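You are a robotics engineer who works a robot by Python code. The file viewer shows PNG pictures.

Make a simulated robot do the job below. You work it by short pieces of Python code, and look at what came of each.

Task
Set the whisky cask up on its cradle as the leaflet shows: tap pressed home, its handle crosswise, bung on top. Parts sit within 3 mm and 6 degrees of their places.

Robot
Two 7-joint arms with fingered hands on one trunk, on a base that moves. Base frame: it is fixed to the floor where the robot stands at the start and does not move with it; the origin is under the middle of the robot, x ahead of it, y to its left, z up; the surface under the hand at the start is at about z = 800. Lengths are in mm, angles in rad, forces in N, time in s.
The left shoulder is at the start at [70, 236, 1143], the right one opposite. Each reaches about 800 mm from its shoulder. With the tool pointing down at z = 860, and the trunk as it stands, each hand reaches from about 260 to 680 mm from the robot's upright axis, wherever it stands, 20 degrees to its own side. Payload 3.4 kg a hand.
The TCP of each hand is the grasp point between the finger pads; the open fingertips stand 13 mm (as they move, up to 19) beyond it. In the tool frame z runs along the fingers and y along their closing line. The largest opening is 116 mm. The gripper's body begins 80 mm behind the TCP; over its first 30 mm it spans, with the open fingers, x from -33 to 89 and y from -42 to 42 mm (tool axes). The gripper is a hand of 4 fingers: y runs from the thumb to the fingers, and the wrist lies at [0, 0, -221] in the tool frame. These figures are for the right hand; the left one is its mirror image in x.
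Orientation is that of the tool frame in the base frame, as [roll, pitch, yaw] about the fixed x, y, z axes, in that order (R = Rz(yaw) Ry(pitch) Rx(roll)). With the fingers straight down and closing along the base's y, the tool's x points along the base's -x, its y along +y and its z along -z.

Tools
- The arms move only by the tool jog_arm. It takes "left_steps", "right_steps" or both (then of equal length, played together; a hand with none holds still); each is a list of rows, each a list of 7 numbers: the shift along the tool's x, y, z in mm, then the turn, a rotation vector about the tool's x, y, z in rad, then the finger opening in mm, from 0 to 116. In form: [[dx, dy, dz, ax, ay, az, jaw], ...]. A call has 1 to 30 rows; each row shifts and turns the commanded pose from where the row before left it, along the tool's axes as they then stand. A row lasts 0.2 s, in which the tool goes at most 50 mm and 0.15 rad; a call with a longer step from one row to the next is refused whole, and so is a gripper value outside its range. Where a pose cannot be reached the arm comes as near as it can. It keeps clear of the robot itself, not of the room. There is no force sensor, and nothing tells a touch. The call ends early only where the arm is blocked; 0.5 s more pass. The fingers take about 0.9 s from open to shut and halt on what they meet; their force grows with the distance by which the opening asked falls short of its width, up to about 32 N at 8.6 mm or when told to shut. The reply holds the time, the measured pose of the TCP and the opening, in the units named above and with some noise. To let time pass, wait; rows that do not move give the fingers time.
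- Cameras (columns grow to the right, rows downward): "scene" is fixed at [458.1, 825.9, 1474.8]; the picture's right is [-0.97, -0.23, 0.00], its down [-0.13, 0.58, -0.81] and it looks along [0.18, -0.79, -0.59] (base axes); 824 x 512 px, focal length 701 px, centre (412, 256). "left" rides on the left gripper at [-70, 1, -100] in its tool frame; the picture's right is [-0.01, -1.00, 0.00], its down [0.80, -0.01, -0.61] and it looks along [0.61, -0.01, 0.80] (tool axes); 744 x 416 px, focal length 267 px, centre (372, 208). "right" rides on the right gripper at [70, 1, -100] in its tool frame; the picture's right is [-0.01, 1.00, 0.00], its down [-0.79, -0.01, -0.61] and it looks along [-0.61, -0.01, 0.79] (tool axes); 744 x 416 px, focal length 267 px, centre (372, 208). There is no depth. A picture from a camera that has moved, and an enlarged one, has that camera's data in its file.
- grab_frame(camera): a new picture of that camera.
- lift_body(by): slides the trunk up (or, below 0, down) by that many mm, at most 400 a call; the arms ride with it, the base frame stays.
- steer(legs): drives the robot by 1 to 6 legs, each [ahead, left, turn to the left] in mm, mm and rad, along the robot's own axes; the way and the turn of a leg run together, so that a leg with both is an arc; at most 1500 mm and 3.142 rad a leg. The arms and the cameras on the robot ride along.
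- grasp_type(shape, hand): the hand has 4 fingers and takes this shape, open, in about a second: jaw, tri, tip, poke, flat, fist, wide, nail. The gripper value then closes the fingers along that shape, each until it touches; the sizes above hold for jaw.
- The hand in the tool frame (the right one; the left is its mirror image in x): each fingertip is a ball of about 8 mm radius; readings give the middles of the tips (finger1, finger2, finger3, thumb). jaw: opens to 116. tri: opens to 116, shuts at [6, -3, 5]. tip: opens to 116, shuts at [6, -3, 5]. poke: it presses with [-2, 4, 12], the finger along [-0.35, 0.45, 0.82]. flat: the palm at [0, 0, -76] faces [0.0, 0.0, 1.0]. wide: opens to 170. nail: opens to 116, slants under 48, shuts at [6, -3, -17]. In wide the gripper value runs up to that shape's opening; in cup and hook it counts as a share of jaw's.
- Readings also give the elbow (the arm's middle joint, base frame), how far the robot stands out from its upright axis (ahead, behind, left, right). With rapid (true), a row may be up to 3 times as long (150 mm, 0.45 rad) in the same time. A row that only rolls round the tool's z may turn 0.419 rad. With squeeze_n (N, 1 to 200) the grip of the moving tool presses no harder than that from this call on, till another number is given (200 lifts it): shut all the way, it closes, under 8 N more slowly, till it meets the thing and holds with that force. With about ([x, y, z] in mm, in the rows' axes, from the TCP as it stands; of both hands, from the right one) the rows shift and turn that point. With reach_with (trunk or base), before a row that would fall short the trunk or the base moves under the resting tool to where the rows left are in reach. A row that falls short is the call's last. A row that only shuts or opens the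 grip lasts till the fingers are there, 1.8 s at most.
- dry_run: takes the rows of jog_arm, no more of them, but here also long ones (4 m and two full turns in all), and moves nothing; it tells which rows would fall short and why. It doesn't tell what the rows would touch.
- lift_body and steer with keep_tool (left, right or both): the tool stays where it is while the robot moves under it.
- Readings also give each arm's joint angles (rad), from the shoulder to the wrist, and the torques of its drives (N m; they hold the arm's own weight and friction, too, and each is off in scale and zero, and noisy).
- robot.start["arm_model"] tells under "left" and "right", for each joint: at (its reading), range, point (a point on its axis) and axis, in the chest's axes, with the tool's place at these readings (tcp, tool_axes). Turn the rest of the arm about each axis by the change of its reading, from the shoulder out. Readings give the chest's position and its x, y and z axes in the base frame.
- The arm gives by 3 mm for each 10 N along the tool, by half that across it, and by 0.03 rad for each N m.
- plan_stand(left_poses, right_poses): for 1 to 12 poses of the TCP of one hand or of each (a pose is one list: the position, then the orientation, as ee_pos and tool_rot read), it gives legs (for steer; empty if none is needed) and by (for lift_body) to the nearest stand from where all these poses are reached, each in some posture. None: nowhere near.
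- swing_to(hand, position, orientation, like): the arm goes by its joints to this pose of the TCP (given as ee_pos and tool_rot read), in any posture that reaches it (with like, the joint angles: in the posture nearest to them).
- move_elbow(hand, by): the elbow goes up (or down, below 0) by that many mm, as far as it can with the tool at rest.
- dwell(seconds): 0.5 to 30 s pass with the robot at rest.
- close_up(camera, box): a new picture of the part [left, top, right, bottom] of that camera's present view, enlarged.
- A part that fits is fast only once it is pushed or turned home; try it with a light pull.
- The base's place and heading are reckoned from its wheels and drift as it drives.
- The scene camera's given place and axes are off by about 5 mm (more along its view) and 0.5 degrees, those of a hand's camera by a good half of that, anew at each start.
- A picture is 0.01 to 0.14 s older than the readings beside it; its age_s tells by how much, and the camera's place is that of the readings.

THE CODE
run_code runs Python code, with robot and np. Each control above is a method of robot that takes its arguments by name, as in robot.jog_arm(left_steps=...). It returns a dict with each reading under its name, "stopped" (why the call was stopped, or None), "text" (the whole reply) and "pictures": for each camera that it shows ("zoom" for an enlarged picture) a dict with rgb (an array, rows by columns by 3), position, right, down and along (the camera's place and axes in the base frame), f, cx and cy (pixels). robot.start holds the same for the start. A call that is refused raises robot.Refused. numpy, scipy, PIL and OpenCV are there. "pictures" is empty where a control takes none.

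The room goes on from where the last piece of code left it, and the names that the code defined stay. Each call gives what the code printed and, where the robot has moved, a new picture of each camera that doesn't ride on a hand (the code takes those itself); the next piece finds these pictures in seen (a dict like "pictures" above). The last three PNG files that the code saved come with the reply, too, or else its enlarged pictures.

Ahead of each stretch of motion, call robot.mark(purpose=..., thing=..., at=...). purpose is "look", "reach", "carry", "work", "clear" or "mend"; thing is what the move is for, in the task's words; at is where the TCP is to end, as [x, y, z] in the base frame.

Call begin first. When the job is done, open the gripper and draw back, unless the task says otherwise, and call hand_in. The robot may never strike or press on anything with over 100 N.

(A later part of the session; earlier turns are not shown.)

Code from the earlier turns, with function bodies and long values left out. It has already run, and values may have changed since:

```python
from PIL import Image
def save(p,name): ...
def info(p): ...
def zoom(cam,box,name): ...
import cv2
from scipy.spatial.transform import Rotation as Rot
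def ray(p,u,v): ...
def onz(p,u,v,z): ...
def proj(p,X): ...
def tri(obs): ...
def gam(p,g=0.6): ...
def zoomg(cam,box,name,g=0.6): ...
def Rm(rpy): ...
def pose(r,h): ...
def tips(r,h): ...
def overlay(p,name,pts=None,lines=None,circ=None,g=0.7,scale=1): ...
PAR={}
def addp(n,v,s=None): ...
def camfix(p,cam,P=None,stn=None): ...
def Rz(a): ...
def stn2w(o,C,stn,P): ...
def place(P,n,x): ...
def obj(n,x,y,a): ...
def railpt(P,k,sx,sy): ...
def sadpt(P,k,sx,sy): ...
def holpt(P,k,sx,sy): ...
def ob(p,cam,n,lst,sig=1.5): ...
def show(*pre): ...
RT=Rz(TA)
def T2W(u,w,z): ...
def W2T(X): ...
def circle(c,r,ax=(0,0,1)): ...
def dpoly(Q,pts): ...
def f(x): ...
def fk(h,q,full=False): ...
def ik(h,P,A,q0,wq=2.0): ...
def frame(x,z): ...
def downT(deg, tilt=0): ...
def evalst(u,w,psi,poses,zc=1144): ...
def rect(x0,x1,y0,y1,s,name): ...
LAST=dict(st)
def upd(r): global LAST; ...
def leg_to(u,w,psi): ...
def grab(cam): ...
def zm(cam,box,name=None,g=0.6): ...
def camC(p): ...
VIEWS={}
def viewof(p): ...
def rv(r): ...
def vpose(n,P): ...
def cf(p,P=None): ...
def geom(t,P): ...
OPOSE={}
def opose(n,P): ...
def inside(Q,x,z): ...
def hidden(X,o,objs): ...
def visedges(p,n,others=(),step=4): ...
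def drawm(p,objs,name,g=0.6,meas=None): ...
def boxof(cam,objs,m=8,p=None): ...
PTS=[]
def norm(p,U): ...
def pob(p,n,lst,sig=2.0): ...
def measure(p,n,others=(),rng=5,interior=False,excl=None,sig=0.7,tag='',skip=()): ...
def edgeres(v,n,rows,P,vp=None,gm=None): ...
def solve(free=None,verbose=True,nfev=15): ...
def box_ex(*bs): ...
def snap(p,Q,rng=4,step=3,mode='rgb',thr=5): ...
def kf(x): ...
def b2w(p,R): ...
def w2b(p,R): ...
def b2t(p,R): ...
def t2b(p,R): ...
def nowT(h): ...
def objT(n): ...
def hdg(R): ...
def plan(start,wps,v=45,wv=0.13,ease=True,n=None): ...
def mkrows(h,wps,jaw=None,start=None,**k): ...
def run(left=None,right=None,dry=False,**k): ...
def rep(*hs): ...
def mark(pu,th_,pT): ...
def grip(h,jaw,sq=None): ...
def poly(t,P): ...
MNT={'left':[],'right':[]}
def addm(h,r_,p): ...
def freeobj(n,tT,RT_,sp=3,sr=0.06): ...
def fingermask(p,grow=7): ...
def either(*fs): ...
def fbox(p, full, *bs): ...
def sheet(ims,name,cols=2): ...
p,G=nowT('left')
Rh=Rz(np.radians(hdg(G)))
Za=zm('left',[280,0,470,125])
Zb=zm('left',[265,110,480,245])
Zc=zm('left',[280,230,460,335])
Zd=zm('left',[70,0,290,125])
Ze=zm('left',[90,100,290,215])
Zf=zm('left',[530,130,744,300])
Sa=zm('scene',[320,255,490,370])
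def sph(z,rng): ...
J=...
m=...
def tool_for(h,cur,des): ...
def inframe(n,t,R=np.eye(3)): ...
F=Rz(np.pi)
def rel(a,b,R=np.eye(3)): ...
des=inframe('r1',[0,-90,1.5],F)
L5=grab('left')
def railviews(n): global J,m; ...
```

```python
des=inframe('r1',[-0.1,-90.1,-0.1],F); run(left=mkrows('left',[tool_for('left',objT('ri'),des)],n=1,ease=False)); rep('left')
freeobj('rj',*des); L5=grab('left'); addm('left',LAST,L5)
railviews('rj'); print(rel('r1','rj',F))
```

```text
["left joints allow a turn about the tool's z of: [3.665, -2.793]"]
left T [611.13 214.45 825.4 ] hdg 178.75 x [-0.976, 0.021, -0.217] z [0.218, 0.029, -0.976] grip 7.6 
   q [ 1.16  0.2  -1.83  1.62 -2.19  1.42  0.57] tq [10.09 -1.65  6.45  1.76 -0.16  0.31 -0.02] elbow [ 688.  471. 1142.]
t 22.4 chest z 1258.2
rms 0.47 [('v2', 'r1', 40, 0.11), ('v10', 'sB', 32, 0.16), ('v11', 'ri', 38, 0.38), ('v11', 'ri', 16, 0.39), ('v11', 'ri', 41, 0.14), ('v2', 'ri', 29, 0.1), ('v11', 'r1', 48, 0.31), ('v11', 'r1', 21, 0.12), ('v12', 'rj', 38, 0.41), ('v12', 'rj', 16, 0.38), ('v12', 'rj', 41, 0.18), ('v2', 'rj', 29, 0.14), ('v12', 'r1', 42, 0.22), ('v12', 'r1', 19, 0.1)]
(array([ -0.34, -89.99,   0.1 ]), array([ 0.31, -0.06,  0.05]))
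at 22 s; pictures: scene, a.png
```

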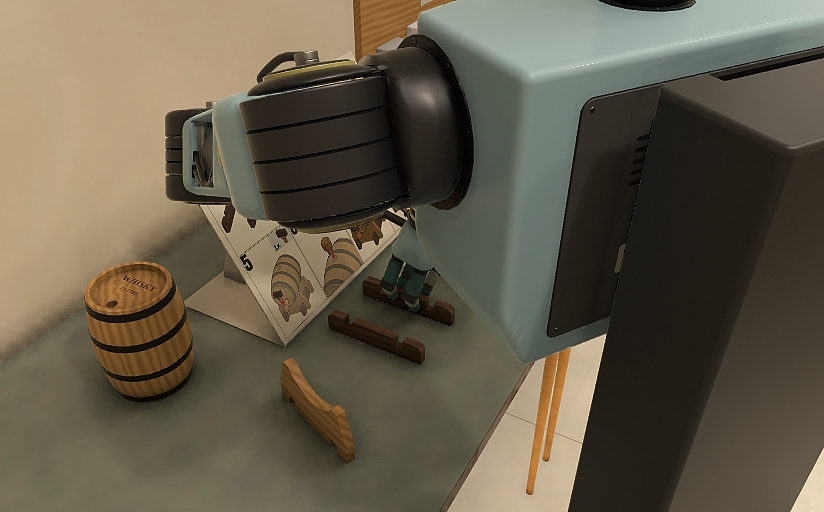

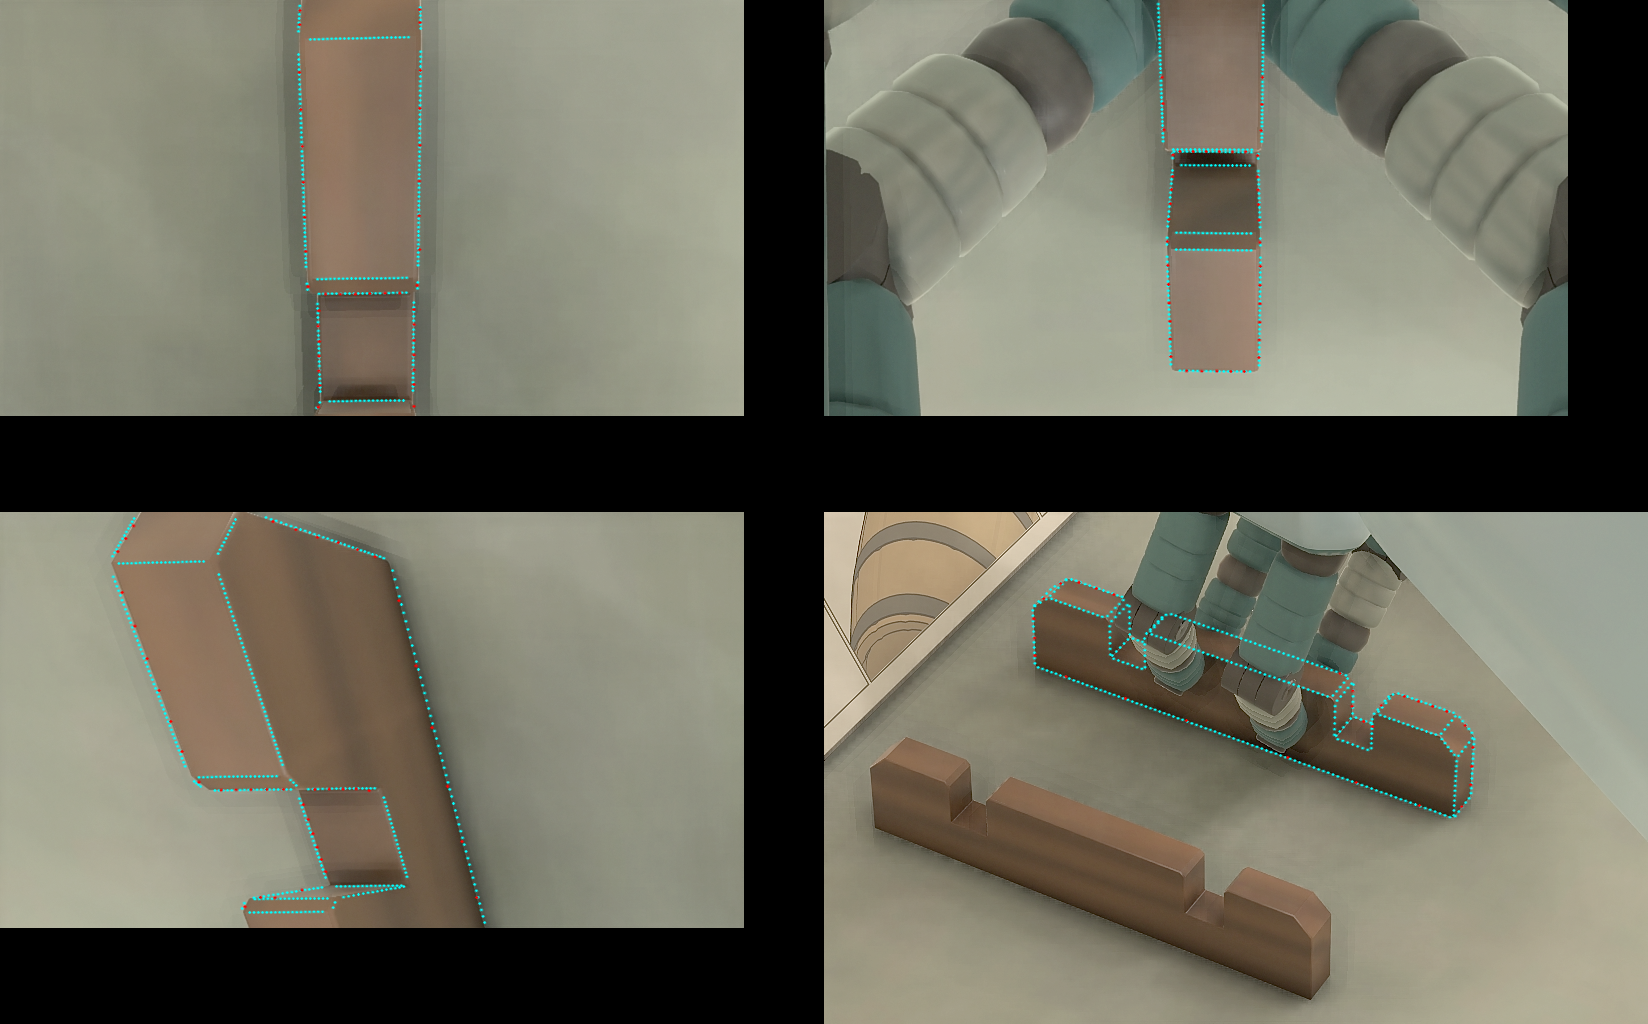

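```python
p,G=nowT('left'); t,R=objT('sA'); Gs=downT(hdg(R)+180); gs=t+[0,0,41]
mark('clear','second rail',p+[0,0,50]); grip('left',34)
Sa=zm('scene',[320,262,490,370]); drawm(Sa,['rj','r1'],'b.png')
mark('reach','first saddle',gs)
wps=[(p+[-3,0,40],G),([600,300,915],downT(172,-7)),(gs+[0,-40,80],Gs),(gs+[0,0,62],Gs)]
rows=mkrows('left',wps,jaw=34); r=run(left=rows,dry=True)
if 'every row' in r['text']:
    run(left=rows); rep('left'); L6=grab('left'); addm('left',LAST,L6); drawm(L6,['sA','r1','rj'],'a.png')
```

```text
["left joints allow a turn about the tool's z of: [3.665, -2.793]"]
left grip 34.4 [[-19.2, 24.9, 5.0], [19.6, 25.3, 5.6], [19.3, -25.4, 3.4], [-18.9, -24.5, 3.8]]
9 rows: left hand would fall short: row 8, 9 (row 8: joint 4 at its end (1 is at the shoulder); short by 31.0 mm and 0.0 rad; the last pose is in reach with the trunk moved by 50.0 mm; with reach_with the robot looks for a place from which the rows are in reach)
left fingertips at the last pose, as now bent (base frame): [[731.0, 306.0, 903.0], [700.0, 328.0, 903.0], [670.0, 287.0, 904.0], [701.0, 265.0, 904.0]]
at 24 s; pictures: scene, b.png
```

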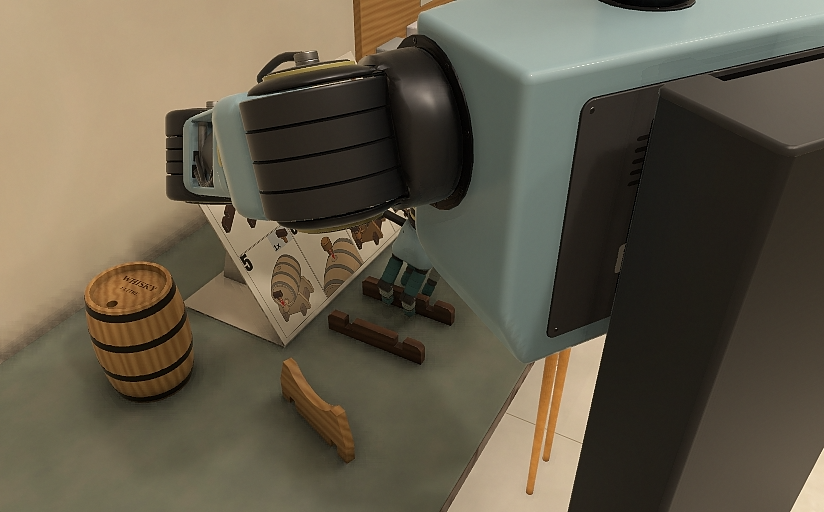

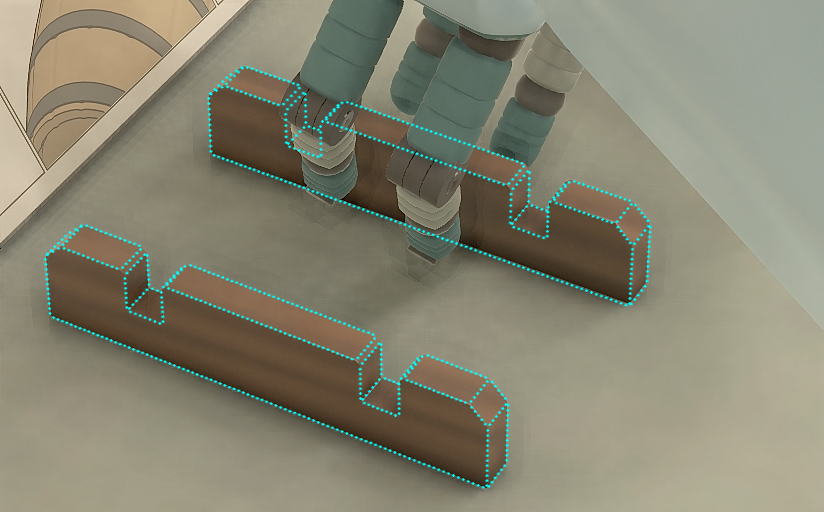

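```python
mark('clear','second rail',p+[0,0,80]); upd(robot.lift_body(by=80)); rep('left')
L6a=grab('left'); addm('left',LAST,L6a)
t_,R_=opose('rj',PAR); obj('r4',t_[0],t_[1],np.arctan2(R_[1,0],R_[0,0])+np.pi)
Za=zm('left',[290,0,460,115]); Zc=zm('left',[280,105,470,225]); Zd=zm('left',[130,0,330,125]); Sa=zm('scene',[320,262,490,370]); Zf=zm('left',[470,70,744,230])
J=[(Za,'r4',None),(Zc,'r4',None),(Zd,'r1',None),(Sa,'r4',None)]
sheet([drawm(z,[k],None) for z,k,_ in J],'a.png'); drawm(L6a,['r1','r4','sB','ho'],'b.png');
```

```text
left T [611.15 212.62 905.5 ] hdg 178.75 x [-0.976, 0.021, -0.217] z [0.218, 0.029, -0.976] grip 34.4 
   q [ 1.15  0.2  -1.83  1.61 -2.2   1.41  0.56] tq [10.12 -1.02  5.96  2.34 -0.22  0.3   0.03] elbow [ 687.  469. 1222.]
t 25.1 chest z 1343.8
at 25 s; pictures: scene, a.png, b.png
```

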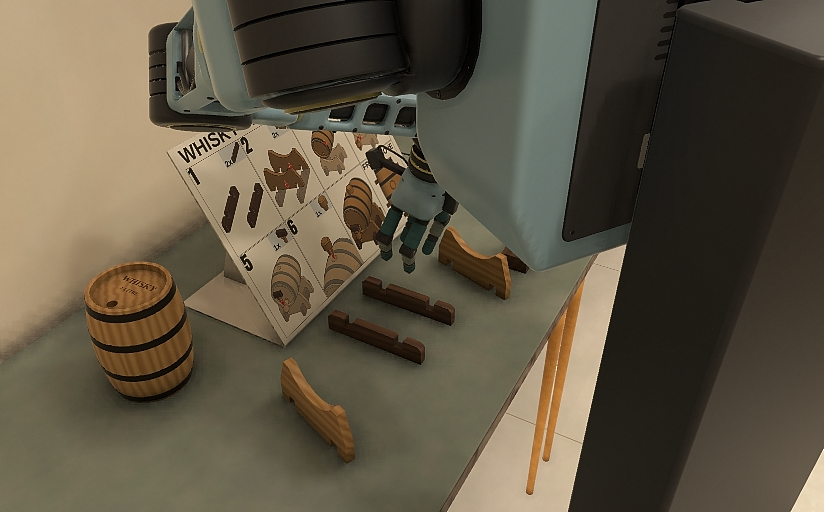

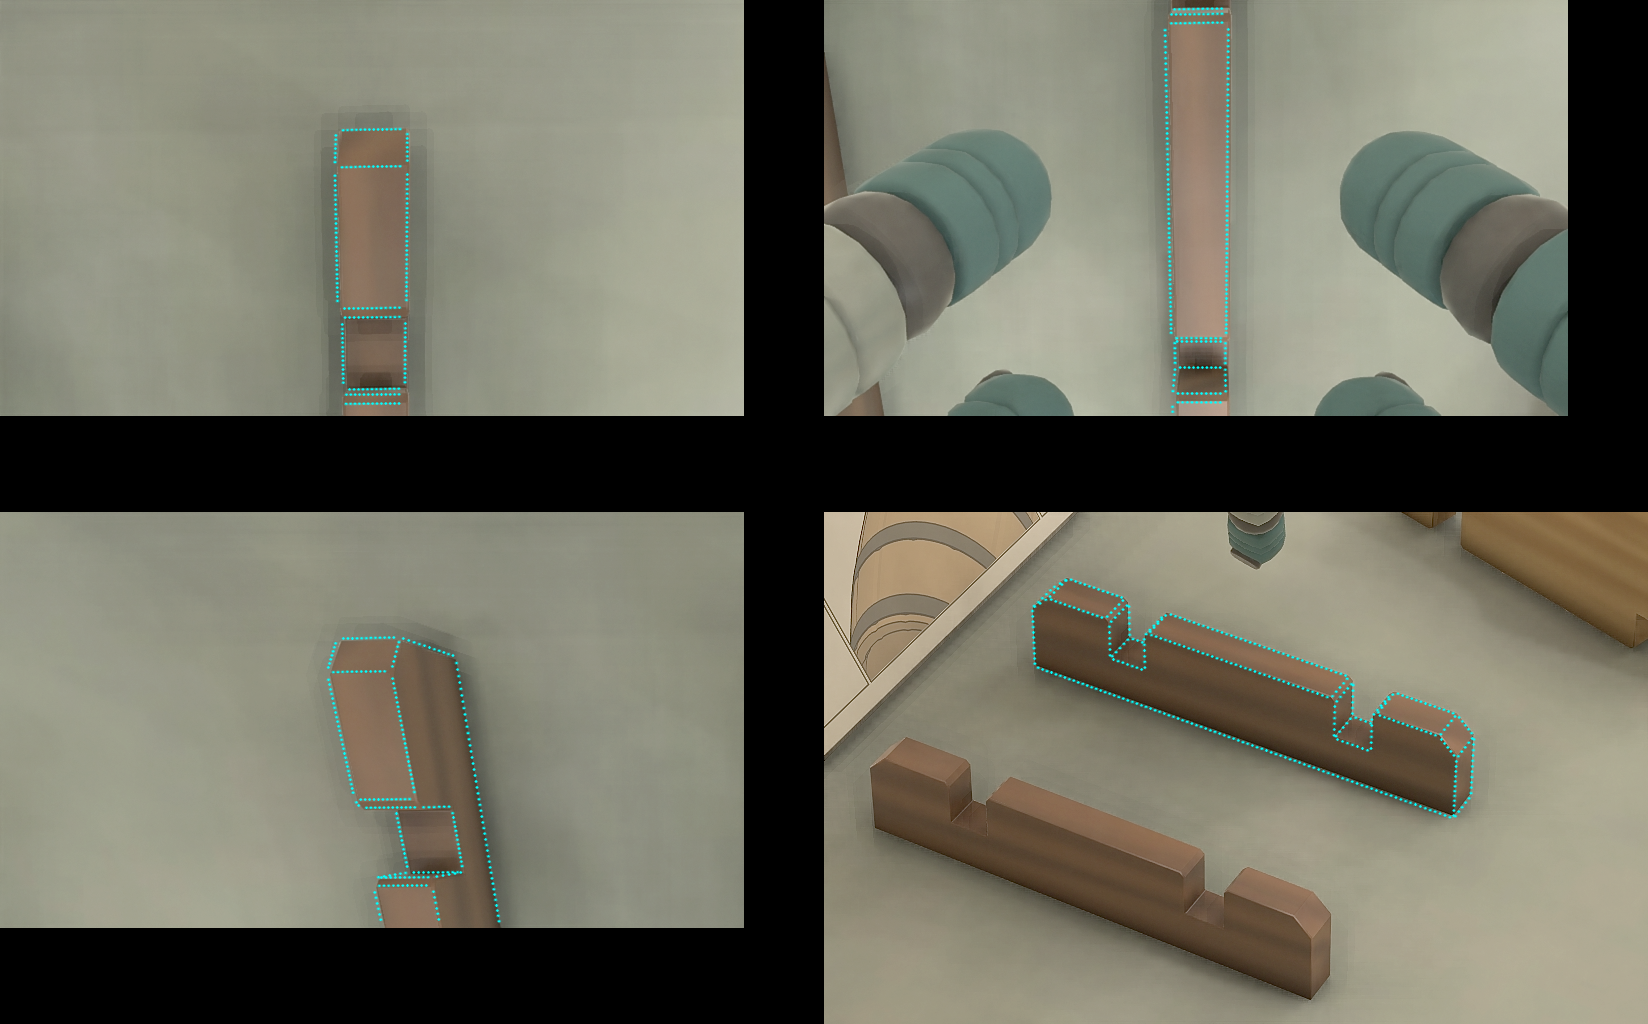

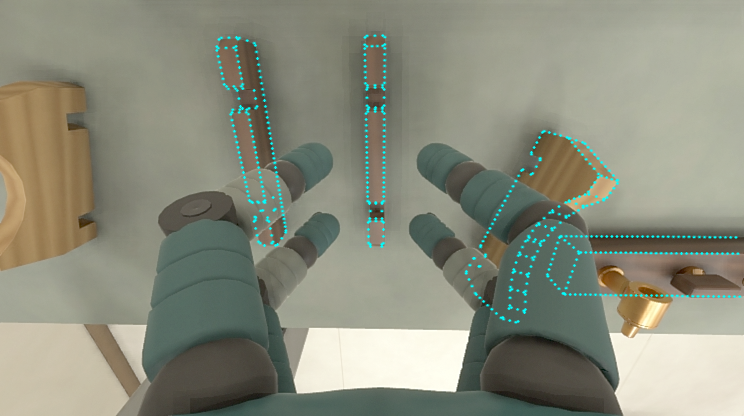

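```python
Zs=zm('left',[0,70,200,180]); Zs2=zm('left',[0,170,200,280]); Sb=zm('scene',[410,215,547,305])
J+=[(Zs,'sA',None),(Zs2,'sA',None),(Sb,'sB',box_ex((560,150,824,400)))]
for rng in (8,4):
    m=[measure(z,k,rng=rng,excl=ex) for z,k,ex in J]; solve(verbose=rng==4)
print(rel('r1','r4')); show('snw','snz','sH','rnw','left','zt')
sheet([drawm(J[i][0],[],None,meas=m[i]) for i in (4,6)],'b.png')
t,R=objT('sA'); Gs=downT(hdg(R)+180); gs=t+[0,0,41]
mark('reach','first saddle',gs)
wps=[([603,340,922],downT(170,-6)),(gs+[0,-25,72],Gs),(gs+[0,0,62],Gs)]
rows=mkrows('left',wps,jaw=34); r=run(left=rows,dry=True)
if 'every row' in r['text']:
    run(left=rows); rep('left'); L6=grab('left'); addm('left',LAST,L6); drawm(L6,['sA','r1','r4'],'a.png')
```

```text
rms 0.48 [('v11', 'r1', 21, 0.11), ('v12', 'rj', 38, 0.38), ('v12', 'rj', 16, 0.38), ('v12', 'rj', 41, 0.15), ('v2', 'rj', 29, 0.12), ('v12', 'r1', 42, 0.21), ('v12', 'r1', 19, 0.08), ('v13', 'r4', 32, 0.32), ('v13', 'r4', 19, 0.19), ('v13', 'r1', 31, 0.13), ('v2', 'r4', 41, 0.14), ('v13', 'sA', 37, 0.16), ('v13', 'sA', 31, 0.38), ('v2', 'sB', 46, 0.24)]
(array([  0.03, -90.53,   0.  ]), array([0.  , 0.  , 0.26]))
left_t0=-0.03±0.52, left_r0=0.31±0.04, left_t1=0.52±0.55, left_r1=-0.19±0.06, left_t2=-0.84±0.98, left_r2=0.24±0.11, zt=805.51±1.05, rnw=12.72±0.04, sH=69.60±0.10, snw=13.09±0.09, snz=14.97±0.06
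8 rows: every row is in reach
left fingertips at the last pose, as now bent (base frame): [[732.0, 306.0, 904.0], [701.0, 328.0, 904.0], [672.0, 287.0, 905.0], [702.0, 265.0, 905.0]]
["left joints allow a turn about the tool's z of: [3.316, -2.967]"]
left T [597.27 466.67 908.8 ] hdg 159.51 x [-0.937, 0.35, -0.001] z [0.001, -0.001, -1.0] grip 34.6 
   q [ 1.17  1.14 -2.09  2.37 -2.39  1.14  0.12] tq [ 5.25  1.75  4.33  3.46 -0.03  0.18  0.03] elbow [ 699.  712. 1277.]
t 27.6 chest z 1343.4
at 28 s; pictures: scene, b.png, a.png
```

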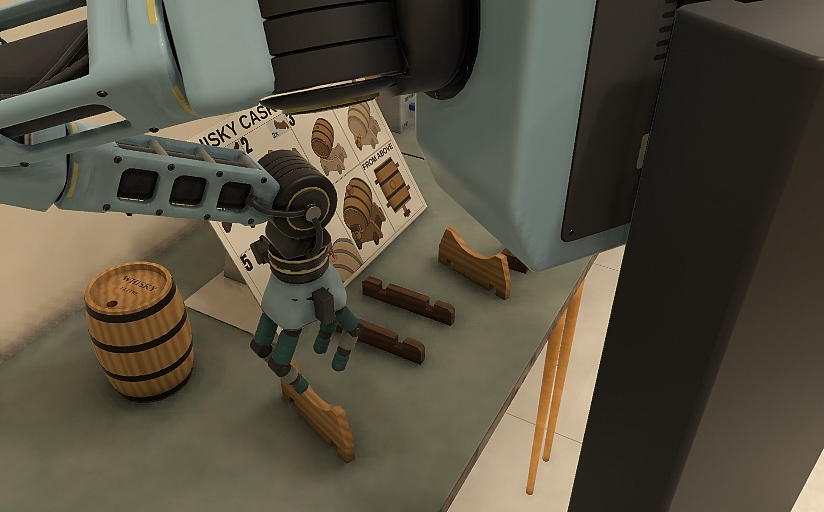

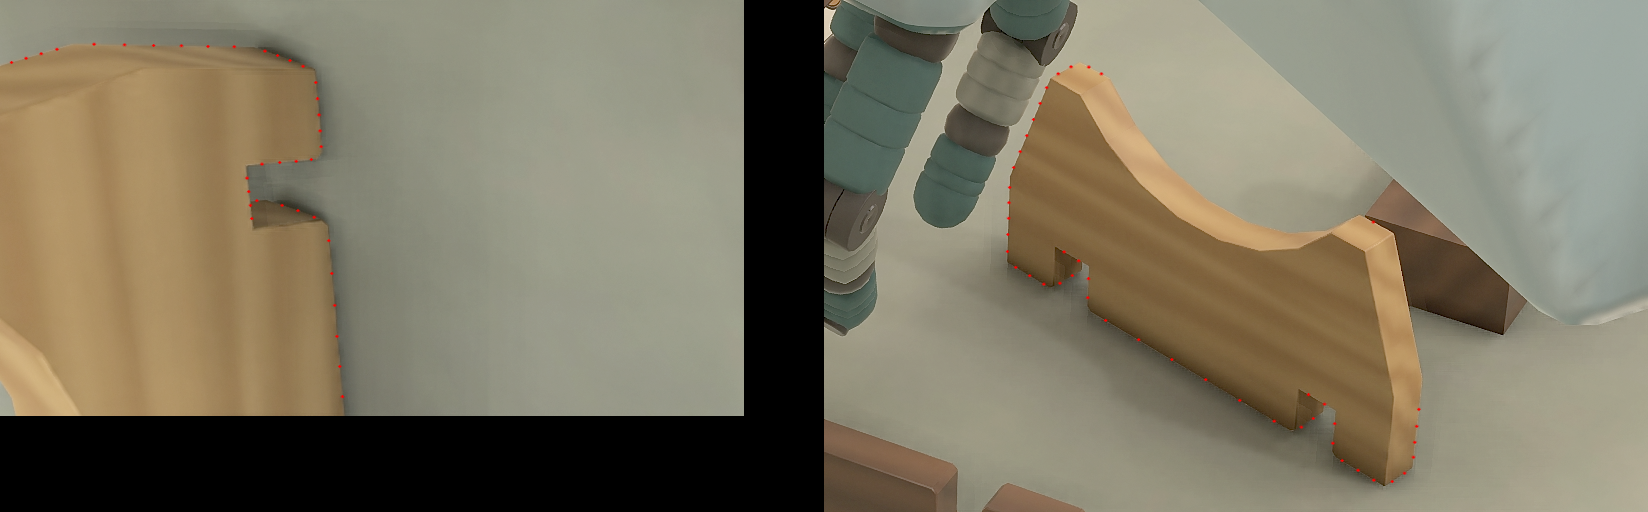

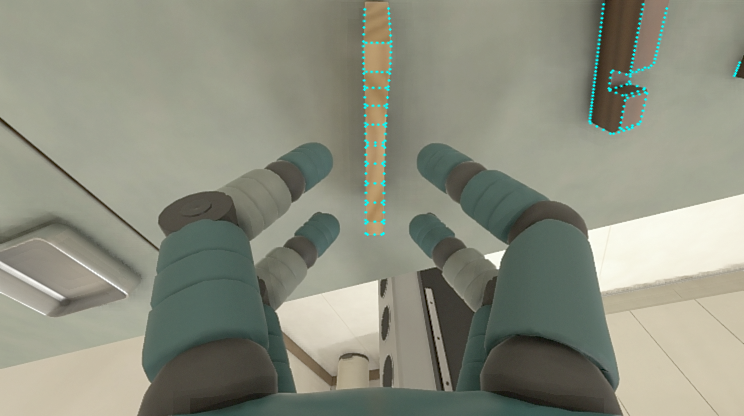

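```python
Za=zm('left',[280,0,470,125]); Zc=zm('left',[270,120,480,245]); Zd=zm('left',[520,0,744,145])
J=[(Za,'sA',None),(Zc,'sA',None),(Zd,'r1',None)]
for rng in (8,4):
    m=[measure(z,k,rng=rng,excl=ex) for z,k,ex in J]; solve(verbose=rng==4)
print(rel('r1','r4'))
t,R=objT('sA'); Gs=downT(hdg(R)+180); gs=t+[0,0,41]; print(gs)
def camtool(h,p):  # tool pose in the table frame from a fitted view
    M=np.array(MNT[h]); mt=M[:,:3].mean(0); mR=Rot.from_quat(M[:,3:]).mean().as_matrix(); o,C=vpose(viewof(p),PAR)
    t=np.array([PAR[f'{h}_t{i}'] for i in range(3)]); r=np.array([PAR[f'{h}_r{i}'] for i in range(3)])
    C0=C@rv(r).T; o0=o-C0@t; G=C0@mR.T; return RT.T@(o0-G@mt),RT.T@G
cp=camtool('left',L6); print(cp[0],hdg(cp[1]),cp[1][:,2],nowT('left')[0],np.array(MNT['left'])[:,:3].mean(0),np.array(MNT['left'])[:,:3].std(0))
run(left=mkrows('left',[(gs,Gs)],jaw=26,v=30,start=cp)); rep('left')
L7=grab('left'); addm('left',LAST,L7); drawm(L7,['sA'],'a.png');
```

```text
rms 0.47 [('v12', 'rj', 41, 0.14), ('v2', 'rj', 29, 0.14), ('v12', 'r1', 42, 0.23), ('v12', 'r1', 19, 0.1), ('v13', 'r4', 32, 0.32), ('v13', 'r4', 19, 0.2), ('v13', 'r1', 31, 0.14), ('v2', 'r4', 41, 0.13), ('v13', 'sA', 37, 0.16), ('v13', 'sA', 31, 0.45), ('v2', 'sB', 46, 0.24), ('v14', 'sA', 28, 0.12), ('v14', 'sA', 7, 0.25), ('v14', 'r1', 36, 0.15)]
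(array([  0.03, -90.53,   0.  ]), array([0.  , 0.  , 0.26]))
[596.1  464.09 846.43]
[595.16 466.43 908.19] 159.44320908562892 [ 0.  0. -1.] [597.02 466.53 908.8 ] [-69.4    0.27 -99.94] [1.14 0.84 0.64]
["left joints allow a turn about the tool's z of: [3.316, -3.142]"]
left T [594.84 463.46 847.5 ] hdg 159.36 x [-0.936, 0.353, 0.0] z [-0.0, -0.001, -1.0] grip 26.0 
   q [ 1.07  1.   -2.13  2.16 -2.48  1.01  0.18] tq [ 5.05  2.51  3.9   3.24 -0.13  0.12  0.05] elbow [ 703.  683. 1248.]
t 28.9 chest z 1343.6
at 29 s; pictures: scene, a.png
```

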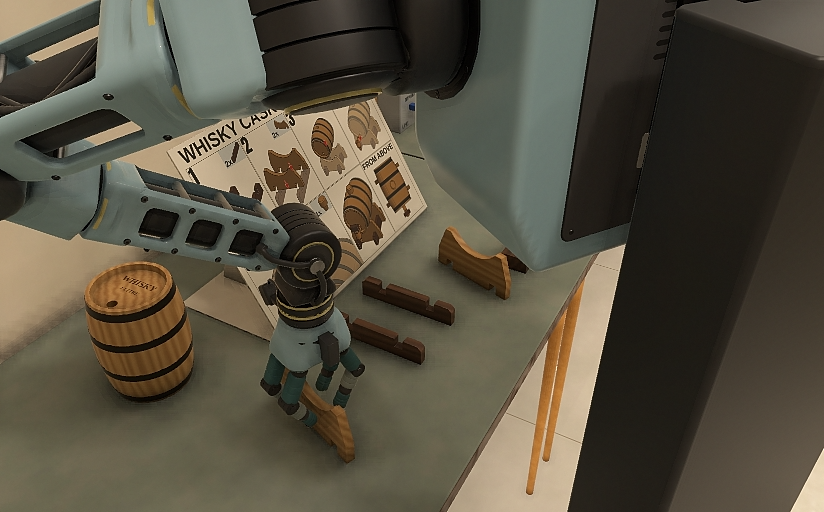

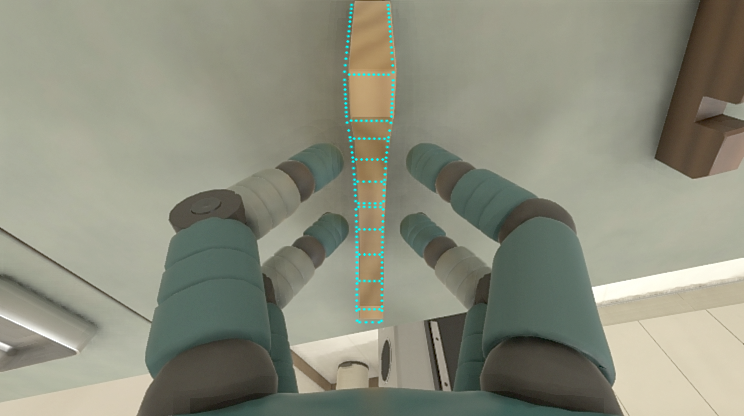

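```python
run(left=[[0,1.2,0.5,0,0,0,20],[0,0,0,0,0,0,0]],squeeze_n=20); rep('left'); print(LAST['left_fingertips'])
L8=grab('left'); addm('left',LAST,L8)
def slot(sx):  # saddle's place from the two rails' notches
    a=inframe('r1',[sx*40,0,0])[0]; b=inframe('r4',[sx*40,0,0])[0]; d=a-b
    return (a+b)/2,Rz(np.arctan2(d[1],d[0])),np.linalg.norm(d)
print(slot(1),slot(-1))
if 5<LAST['left_grip_width']<13:
    p,G=nowT('left'); c,Rs,_=slot(1); Gp=downT(hdg(Rs)); gp=c+[0,0,41]
    wps=[(p+[0,0,35],G),([615,380,905],downT(130)),(gp+[-3,25,48],downT(95)),(gp+[0,0,38],Gp)]
    rows=mkrows('left',wps,jaw=0); r=run(left=rows,dry=True)
    if 'every row' in r['text']:
        mark('carry','first saddle',gp); run(left=rows); rep('left'); L9=grab('left'); addm('left',LAST,L9)
        p,G=camtool('left',L9); freeobj('sh',p-[0,0,41.5],Rz(np.radians(hdg(G)))); drawm(L9,['sh','r1','r4'],'a.png'); Sa=zm('scene',[310,235,490,370]); drawm(Sa,['sh','r1','r4'],'b.png')
```

```text
["left joints allow a turn about the tool's z of: [3.316, -3.142]"]
left T [596.36 465.53 845.9 ] hdg 159.53 x [-0.937, 0.35, 0.002] z [-0.001, 0.002, -1.0] grip 9.9 
   q [ 1.07  1.   -2.13  2.16 -2.48  1.01  0.17] tq [ 5.82  2.33  4.08  3.66 -0.07  0.18  0.03] elbow [ 703.  683. 1248.]
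t 30.6 chest z 1343.6
[[-19.4, 11.2, 4.1], [19.3, 11.0, 4.2], [18.9, -10.4, 3.5], [-18.6, -10.6, 2.9]]
(array([650.63, 258.8 , 805.43]), array([[-0., -1.,  0.],
       [ 1., -0.,  0.],
       [ 0.,  0.,  1.]]), np.float64(90.34536418588326)) (array([570.63, 258.56, 805.43]), array([[-0., -1.,  0.],
       [ 1., -0.,  0.],
       [ 0.,  0.,  1.]]), np.float64(90.70564485380885))
12 rows: every row is in reach
left fingertips at the last pose, as now bent (base frame): [[705.0, 60.0, 882.0], [715.0, 97.0, 882.0], [694.0, 103.0, 882.0], [684.0, 66.0, 883.0]]
["left joints allow a turn about the tool's z of: [1.745, -4.887]"]
left T [651.07 257.19 885.5 ] hdg 89.80 x [0.003, 1.0, -0.006] z [0.002, -0.006, -1.0] grip 9.7 
   q [ 1.32  0.39 -2.03  1.63 -1.88  1.04 -1.18] tq [11.28  0.46  6.19  1.22  0.01  0.13 -0.01] elbow [ 718.  508. 1267.]
t 34.3 chest z 1344.8
at 34 s; pictures: scene, a.png, b.png
```

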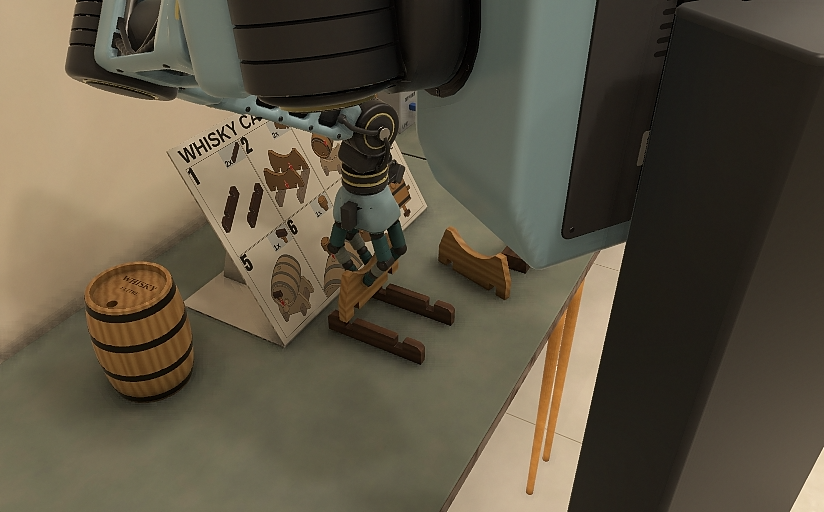

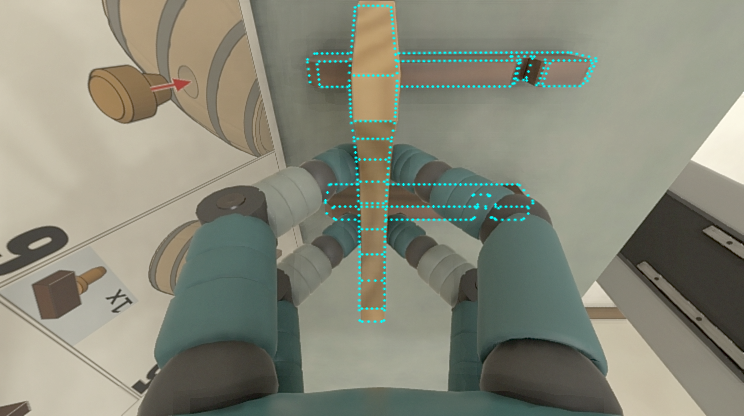

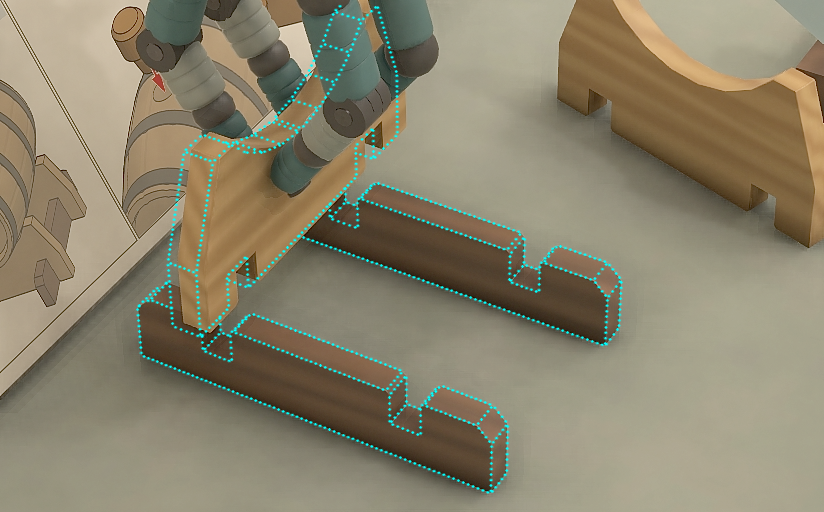

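```python
PAR['sh_r0']=0.06; PAR['sh_t1']=2.7
R4=grab('right'); addm('right',LAST,R4)
Za=zm('left',[270,0,490,130]); Zb=zm('left',[285,120,465,220]); Zc=zm('left',[290,235,460,330]); Zd=zm('left',[440,10,610,110]); Sa=zm('scene',[318,250,455,335]); Zr=zm('right',[440,0,620,100])
sheet([drawm(Za,['sh','r4'],None),drawm(Zc,['sh'],None),drawm(Zr,['sh','r1','r4'],None),drawm(Sa,['sh'],None)],'a.png')
```

```text
at 34 s; pictures: a.png
```

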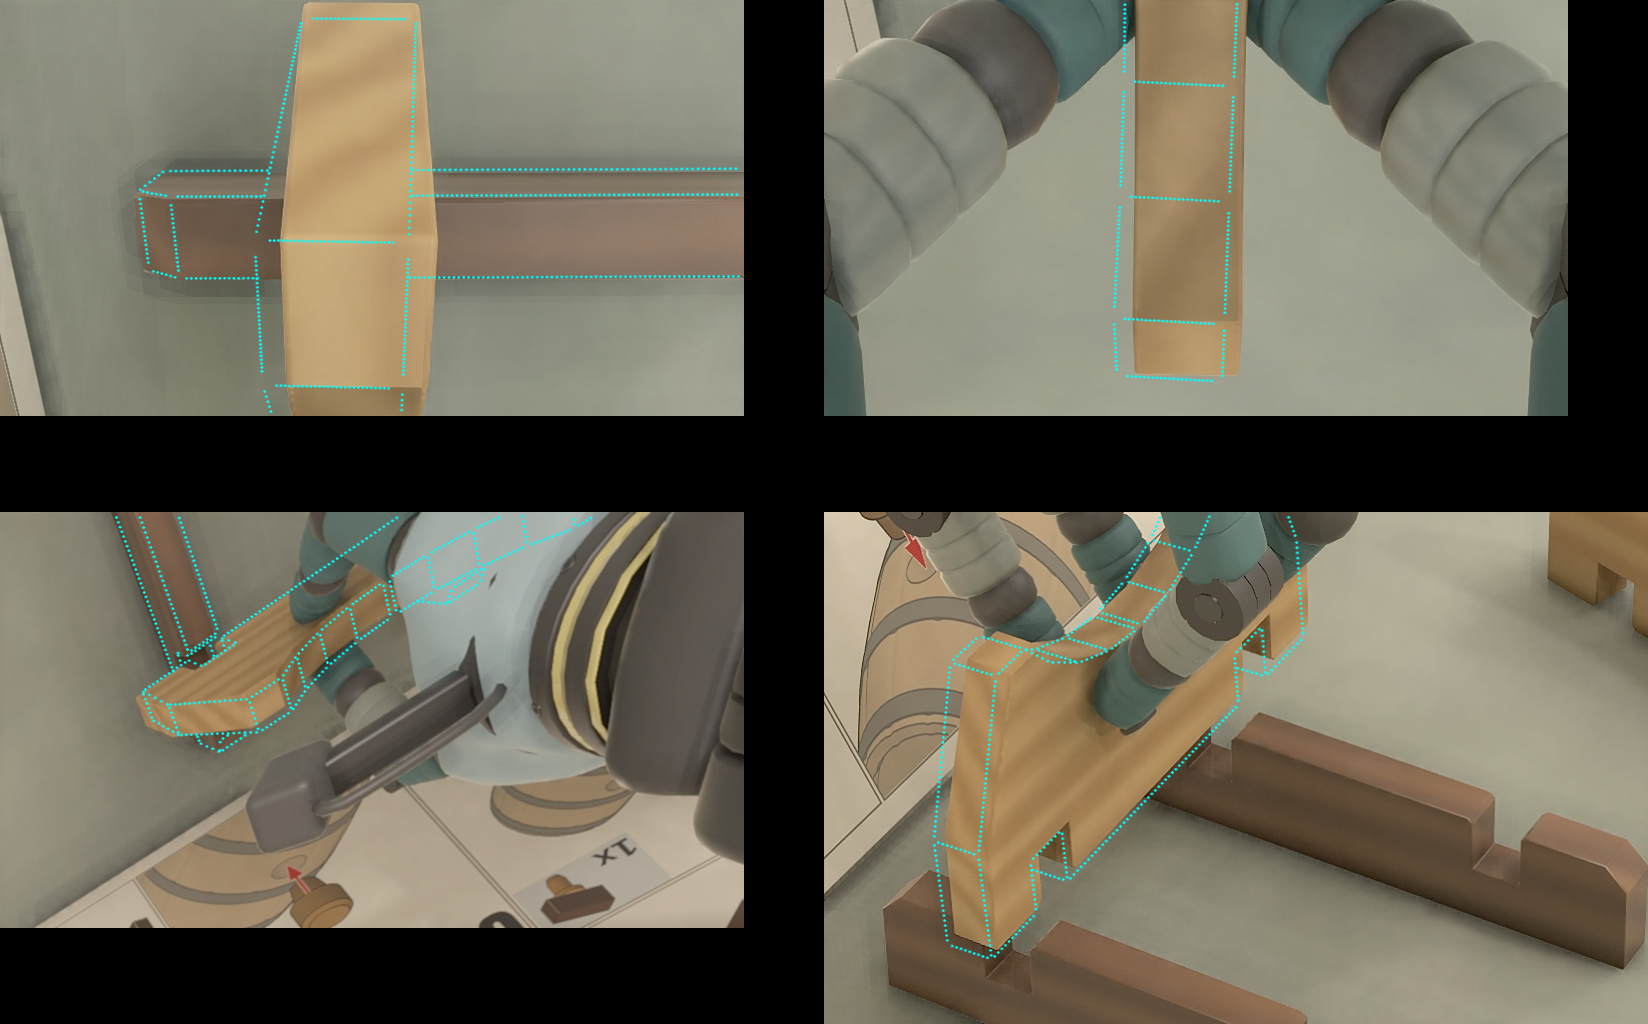

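```python
PAR['sh_r0']=0; PAR['sh_t1']=0
n0=len(PTS)
pob(Za,'sh',[('sh',-1,-1,303,3),('sh',-1,1,419,4),('to',-1,-1,281,238),('to',-1,1,437,240),('ti',-1,1,427,388)],3)
pob(Zc,'sh',[('to',1,-1,1135-824,374),('to',1,1,1240-824,375)],3)
pob(Sa,'sh',[('bot',1,-1,955-824,935-512),('bot',1,1,998-824,950-512),('to',1,-1,967-824,656-512),('ni',1,1,1069-824,822-512),('ni',-1,1,1244-824,644-512)],3)
solve(free=('sh_',viewof(Za)+'_')); del PTS[n0:]
def saddlefit(n,J,name='a.png',rngs=(7,4),pick=None):
    for it,rng in enumerate(rngs):
        m=[measure(z,k,others=[o for o in ot if o!=k],rng=rng,excl=ex,interior=itr) for z,k,ex,ot,itr in J]
        solve(verbose=it==len(rngs)-1,free=None if it==len(rngs)-1 else (n+'_',viewof(J[0][0])+'_'))
    sheet([drawm(J[i][0],J[i][3],None,meas=m[i]) for i in (pick or range(len(J)))],name)
A=['sh','r1','r4']
def hug(z,n,d=8):  # drop background edges close to the held part's outline
    U=np.concatenate([E['U'] for E in visedges(z,n,step=3)])
    return lambda V: np.min(np.linalg.norm(V[:,None]-U[None],axis=2),1)<d
J=[(Za,'sh',None,A,True),(Zc,'sh',fingermask(Zc),A,True),(Sa,'sh',either(fingermask(Sa),box_ex((160,0,450,135),(400,0,600,75),(330,130,420,300))),A,False),(Za,'r4',hug(Za,'sh'),A,False),(Zd,'r4',None,A,False),(Zr,'sh',either(fingermask(Zr),box_ex((280,0,744,416))),A,False),(Zr,'r4',box_ex((0,110,744,416)),A,False)]
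saddlefit('sh',J,pick=[0,1,5,2]); show('sh_','left','right')
def toslot(n,sx,R=np.eye(3)):
    c,Rs,d=slot(sx); t,Q=objT(n); return Rs.T@(t-c),np.degrees(Rot.from_matrix(Rs.T@Q@R.T).as_rotvec()),d
print(toslot('sh',1))
```

```text
rms 0.58 []
rms 0.47 [('v2', 'r4', 41, 0.1), ('v13', 'sA', 37, 0.18), ('v13', 'sA', 31, 0.43), ('v2', 'sB', 46, 0.25), ('v14', 'sA', 28, 0.18), ('v14', 'sA', 7, 0.22), ('v14', 'r1', 36, 0.14), ('v16', 'sh', 36, 0.18), ('v16', 'sh', 18, 0.37), ('v2', 'sh', 38, 0.19), ('v16', 'r4', 25, 0.12), ('v16', 'r4', 44, 0.11), ('v17', 'sh', 20, 0.2), ('v17', 'r4', 5, 0.2)]
left_t0=-0.05±0.34, left_r0=0.32±0.04, left_t1=0.20±0.50, left_r1=-0.19±0.05, left_t2=-0.96±0.83, left_r2=0.27±0.07, right_t0=-1.18±0.89, right_r0=0.16±0.10, right_t1=0.34±1.00, right_r1=0.05±0.10, right_t2=1.23±0.91, right_r2=-0.04±0.09, sh_t0=-2.36±0.67, sh_r0=0.77±0.09, sh_t1=2.55±0.63, sh_r1=0.96±0.09, sh_t2=2.01±0.92, sh_r2=-0.05±0.11
(array([-5.49,  1.57, 40.16]), array([ 0.77,  0.96, -0.21]), np.float64(90.3531395972259))
at 34 s; pictures: a.png
```

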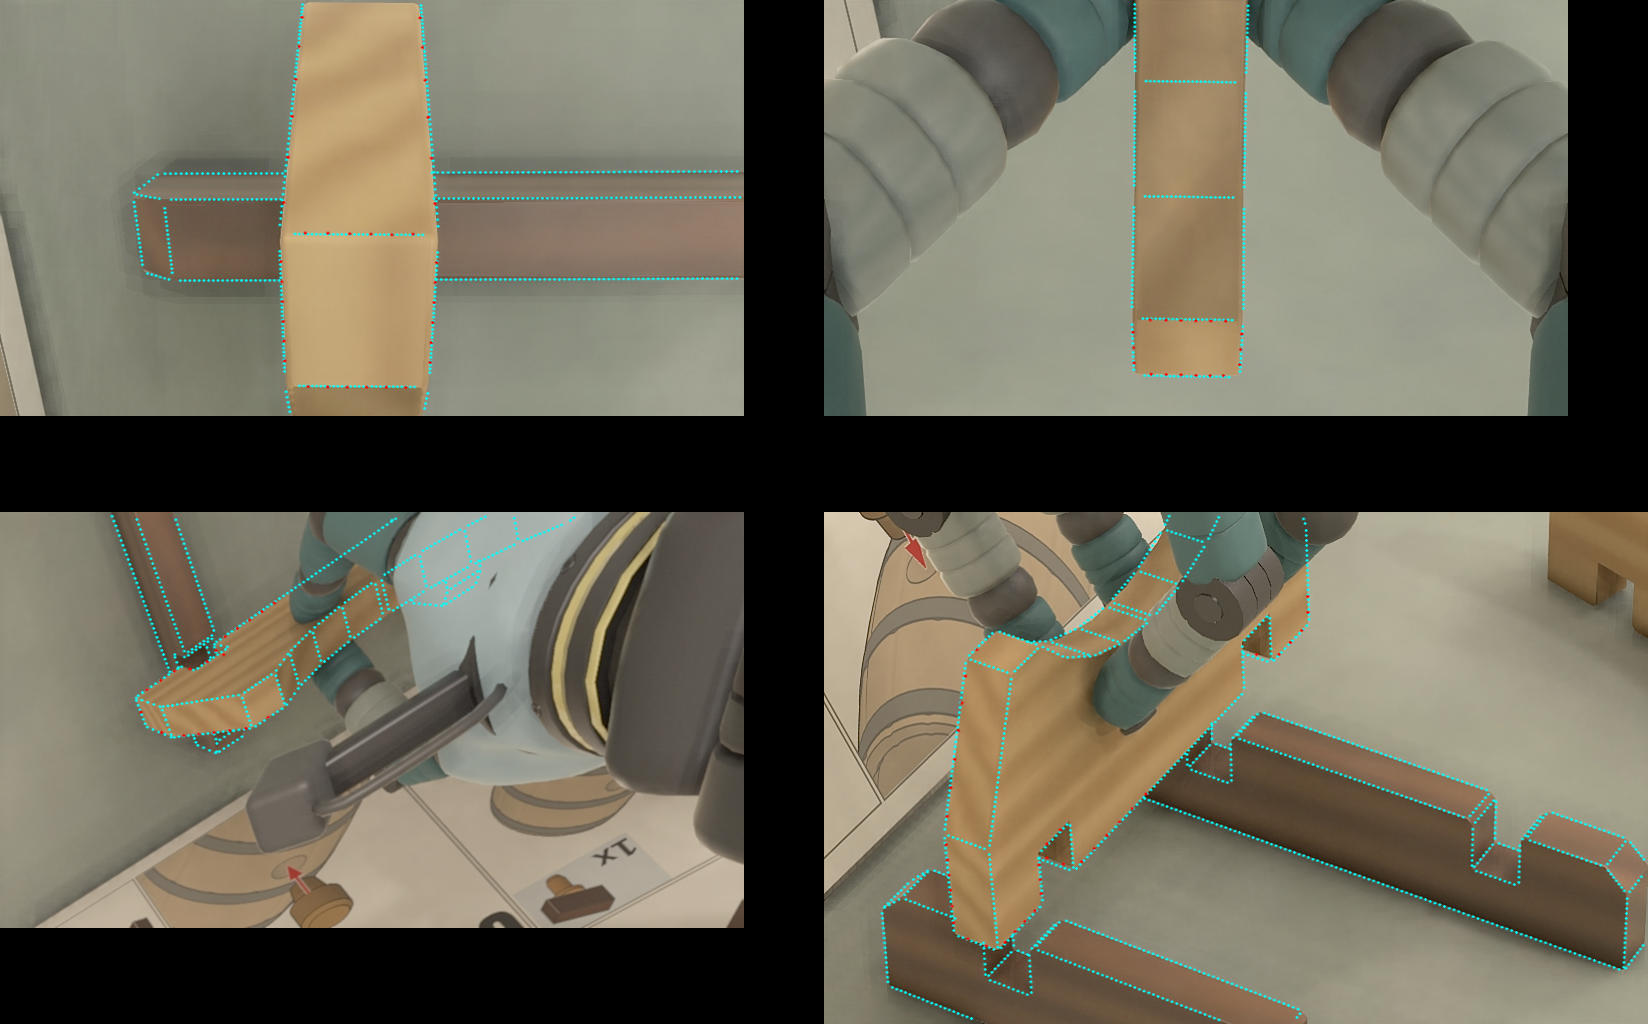

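```python
for v in VIEWS:
    if VIEWS[v]['cam']!='scene': print(v,VIEWS[v]['cam'],np.array([PAR[f'{v}_t{i}'] for i in range(3)]),np.array([PAR[f'{v}_r{i}'] for i in range(3)])*1000)
for L in (L7,L8,L9):
    p,G=camtool('left',L); print(p,hdg(G),G[:,2].round(4).tolist())
p,G=camtool('left',L9); t,Q=objT('sh'); print('in hand',G.T@(t-p),np.degrees(Rot.from_matrix(G.T@Q@np.diag([1,-1,-1.])).as_rotvec()))
p,G=camtool('left',L8); t,Q=objT('sA'); print('at pick',G.T@(t-p),np.degrees(Rot.from_matrix(G.T@Q@F@np.diag([1,-1,-1.])).as_rotvec()))
print(np.array(MNT['left'])[:,:3]); show('sa','sH','sh1','st1')
sheet([gam(L7),gam(L8),gam(L9),np.abs(gam(L8).astype(int)-gam(L9)).astype(np.uint8)],'a.png')
```

```text
v0 left [-0.03 -0.08  0.18] [ 0.32 -0.3  -0.07]
v1 right [-0.49 -0.01  0.04] [-0.07 -1.77 -0.62]
v3 right [0.22 0.06 0.13] [0.02 1.11 0.3 ]
v4 left [ 0.21 -0.14 -0.01] [ 0.09 -0.31  0.81]
v5 left [-0.99 -0.41  0.13] [ 0.56 -0.38 -1.07]
v6 left [0.12 0.81 0.91] [-0.7  -0.04  0.48]
v7 right [-0. -0.  0.] [0. 0. 0.]
v8 left [-0.12 -0.46  0.4 ] [-0.23 -0.1  -0.31]
v9 left [-0.  0.  0.] [-0.  0. -0.]
v10 left [-0.16  0.04 -0.64] [ 0.31 -0.06  0.45]
v11 left [-0.25 -0.08 -1.06] [-0.44 -0.08 -0.34]
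v12 left [0.54 0.49 0.42] [-0.6   0.48 -0.14]
v13 left [ 0.06 -0.04 -0.15] [ 0.98 -0.77  0.69]
v14 left [-0.28 -0.28  0.75] [0.19 1.28 0.13]
v15 left [-0. -0.  0.] [0. 0. 0.]
v16 left [ 0.88  0.15 -0.99] [ 0.21 -0.14 -0.05]
v17 right [ 0.19 -0.04 -0.09] [0.4  0.76 0.24]
[595.19 463.64 846.18] 159.4328626089669 [-0.0006, 0.0019, -1.0]
[595.39 464.97 846.35] 159.44477463502332 [-0.0007, 0.0002, -1.0]
[651.   255.82 885.98] 89.9007441473295 [0.0014, -0.0043, -1.0]
in hand [-2.12 -1.75 40.37] [ 0.85 -0.72  0.05]
at pick [-1.14 -0.3  40.88] [-0.   -0.04  0.08]
[[ -68.5     0.4  -100.44]
 [ -68.52    0.45 -100.77]
 [ -70.69   -0.8   -99.29]
 [ -70.98   -0.12  -99.77]
 [ -70.42   -0.29  -98.93]
 [ -68.22    1.1   -99.07]
 [ -68.28   -0.04 -100.01]
 [ -70.63    1.1  -100.88]
 [ -69.75    1.8  -100.24]
 [ -67.98   -0.95 -100.03]
 [ -70.07   -0.03  -98.4 ]
 [ -68.85   -1.   -100.34]
 [ -71.02    1.16  -99.27]]
sH=69.64±0.09, sh1=29.68±0.23, sa1=55.97±0.07, sa2=44.45±0.11, st1_x=-3.59±0.68, st1_y=-8.37±0.69, st1_a=-0.51±0.08
at 34 s; pictures: a.png
```

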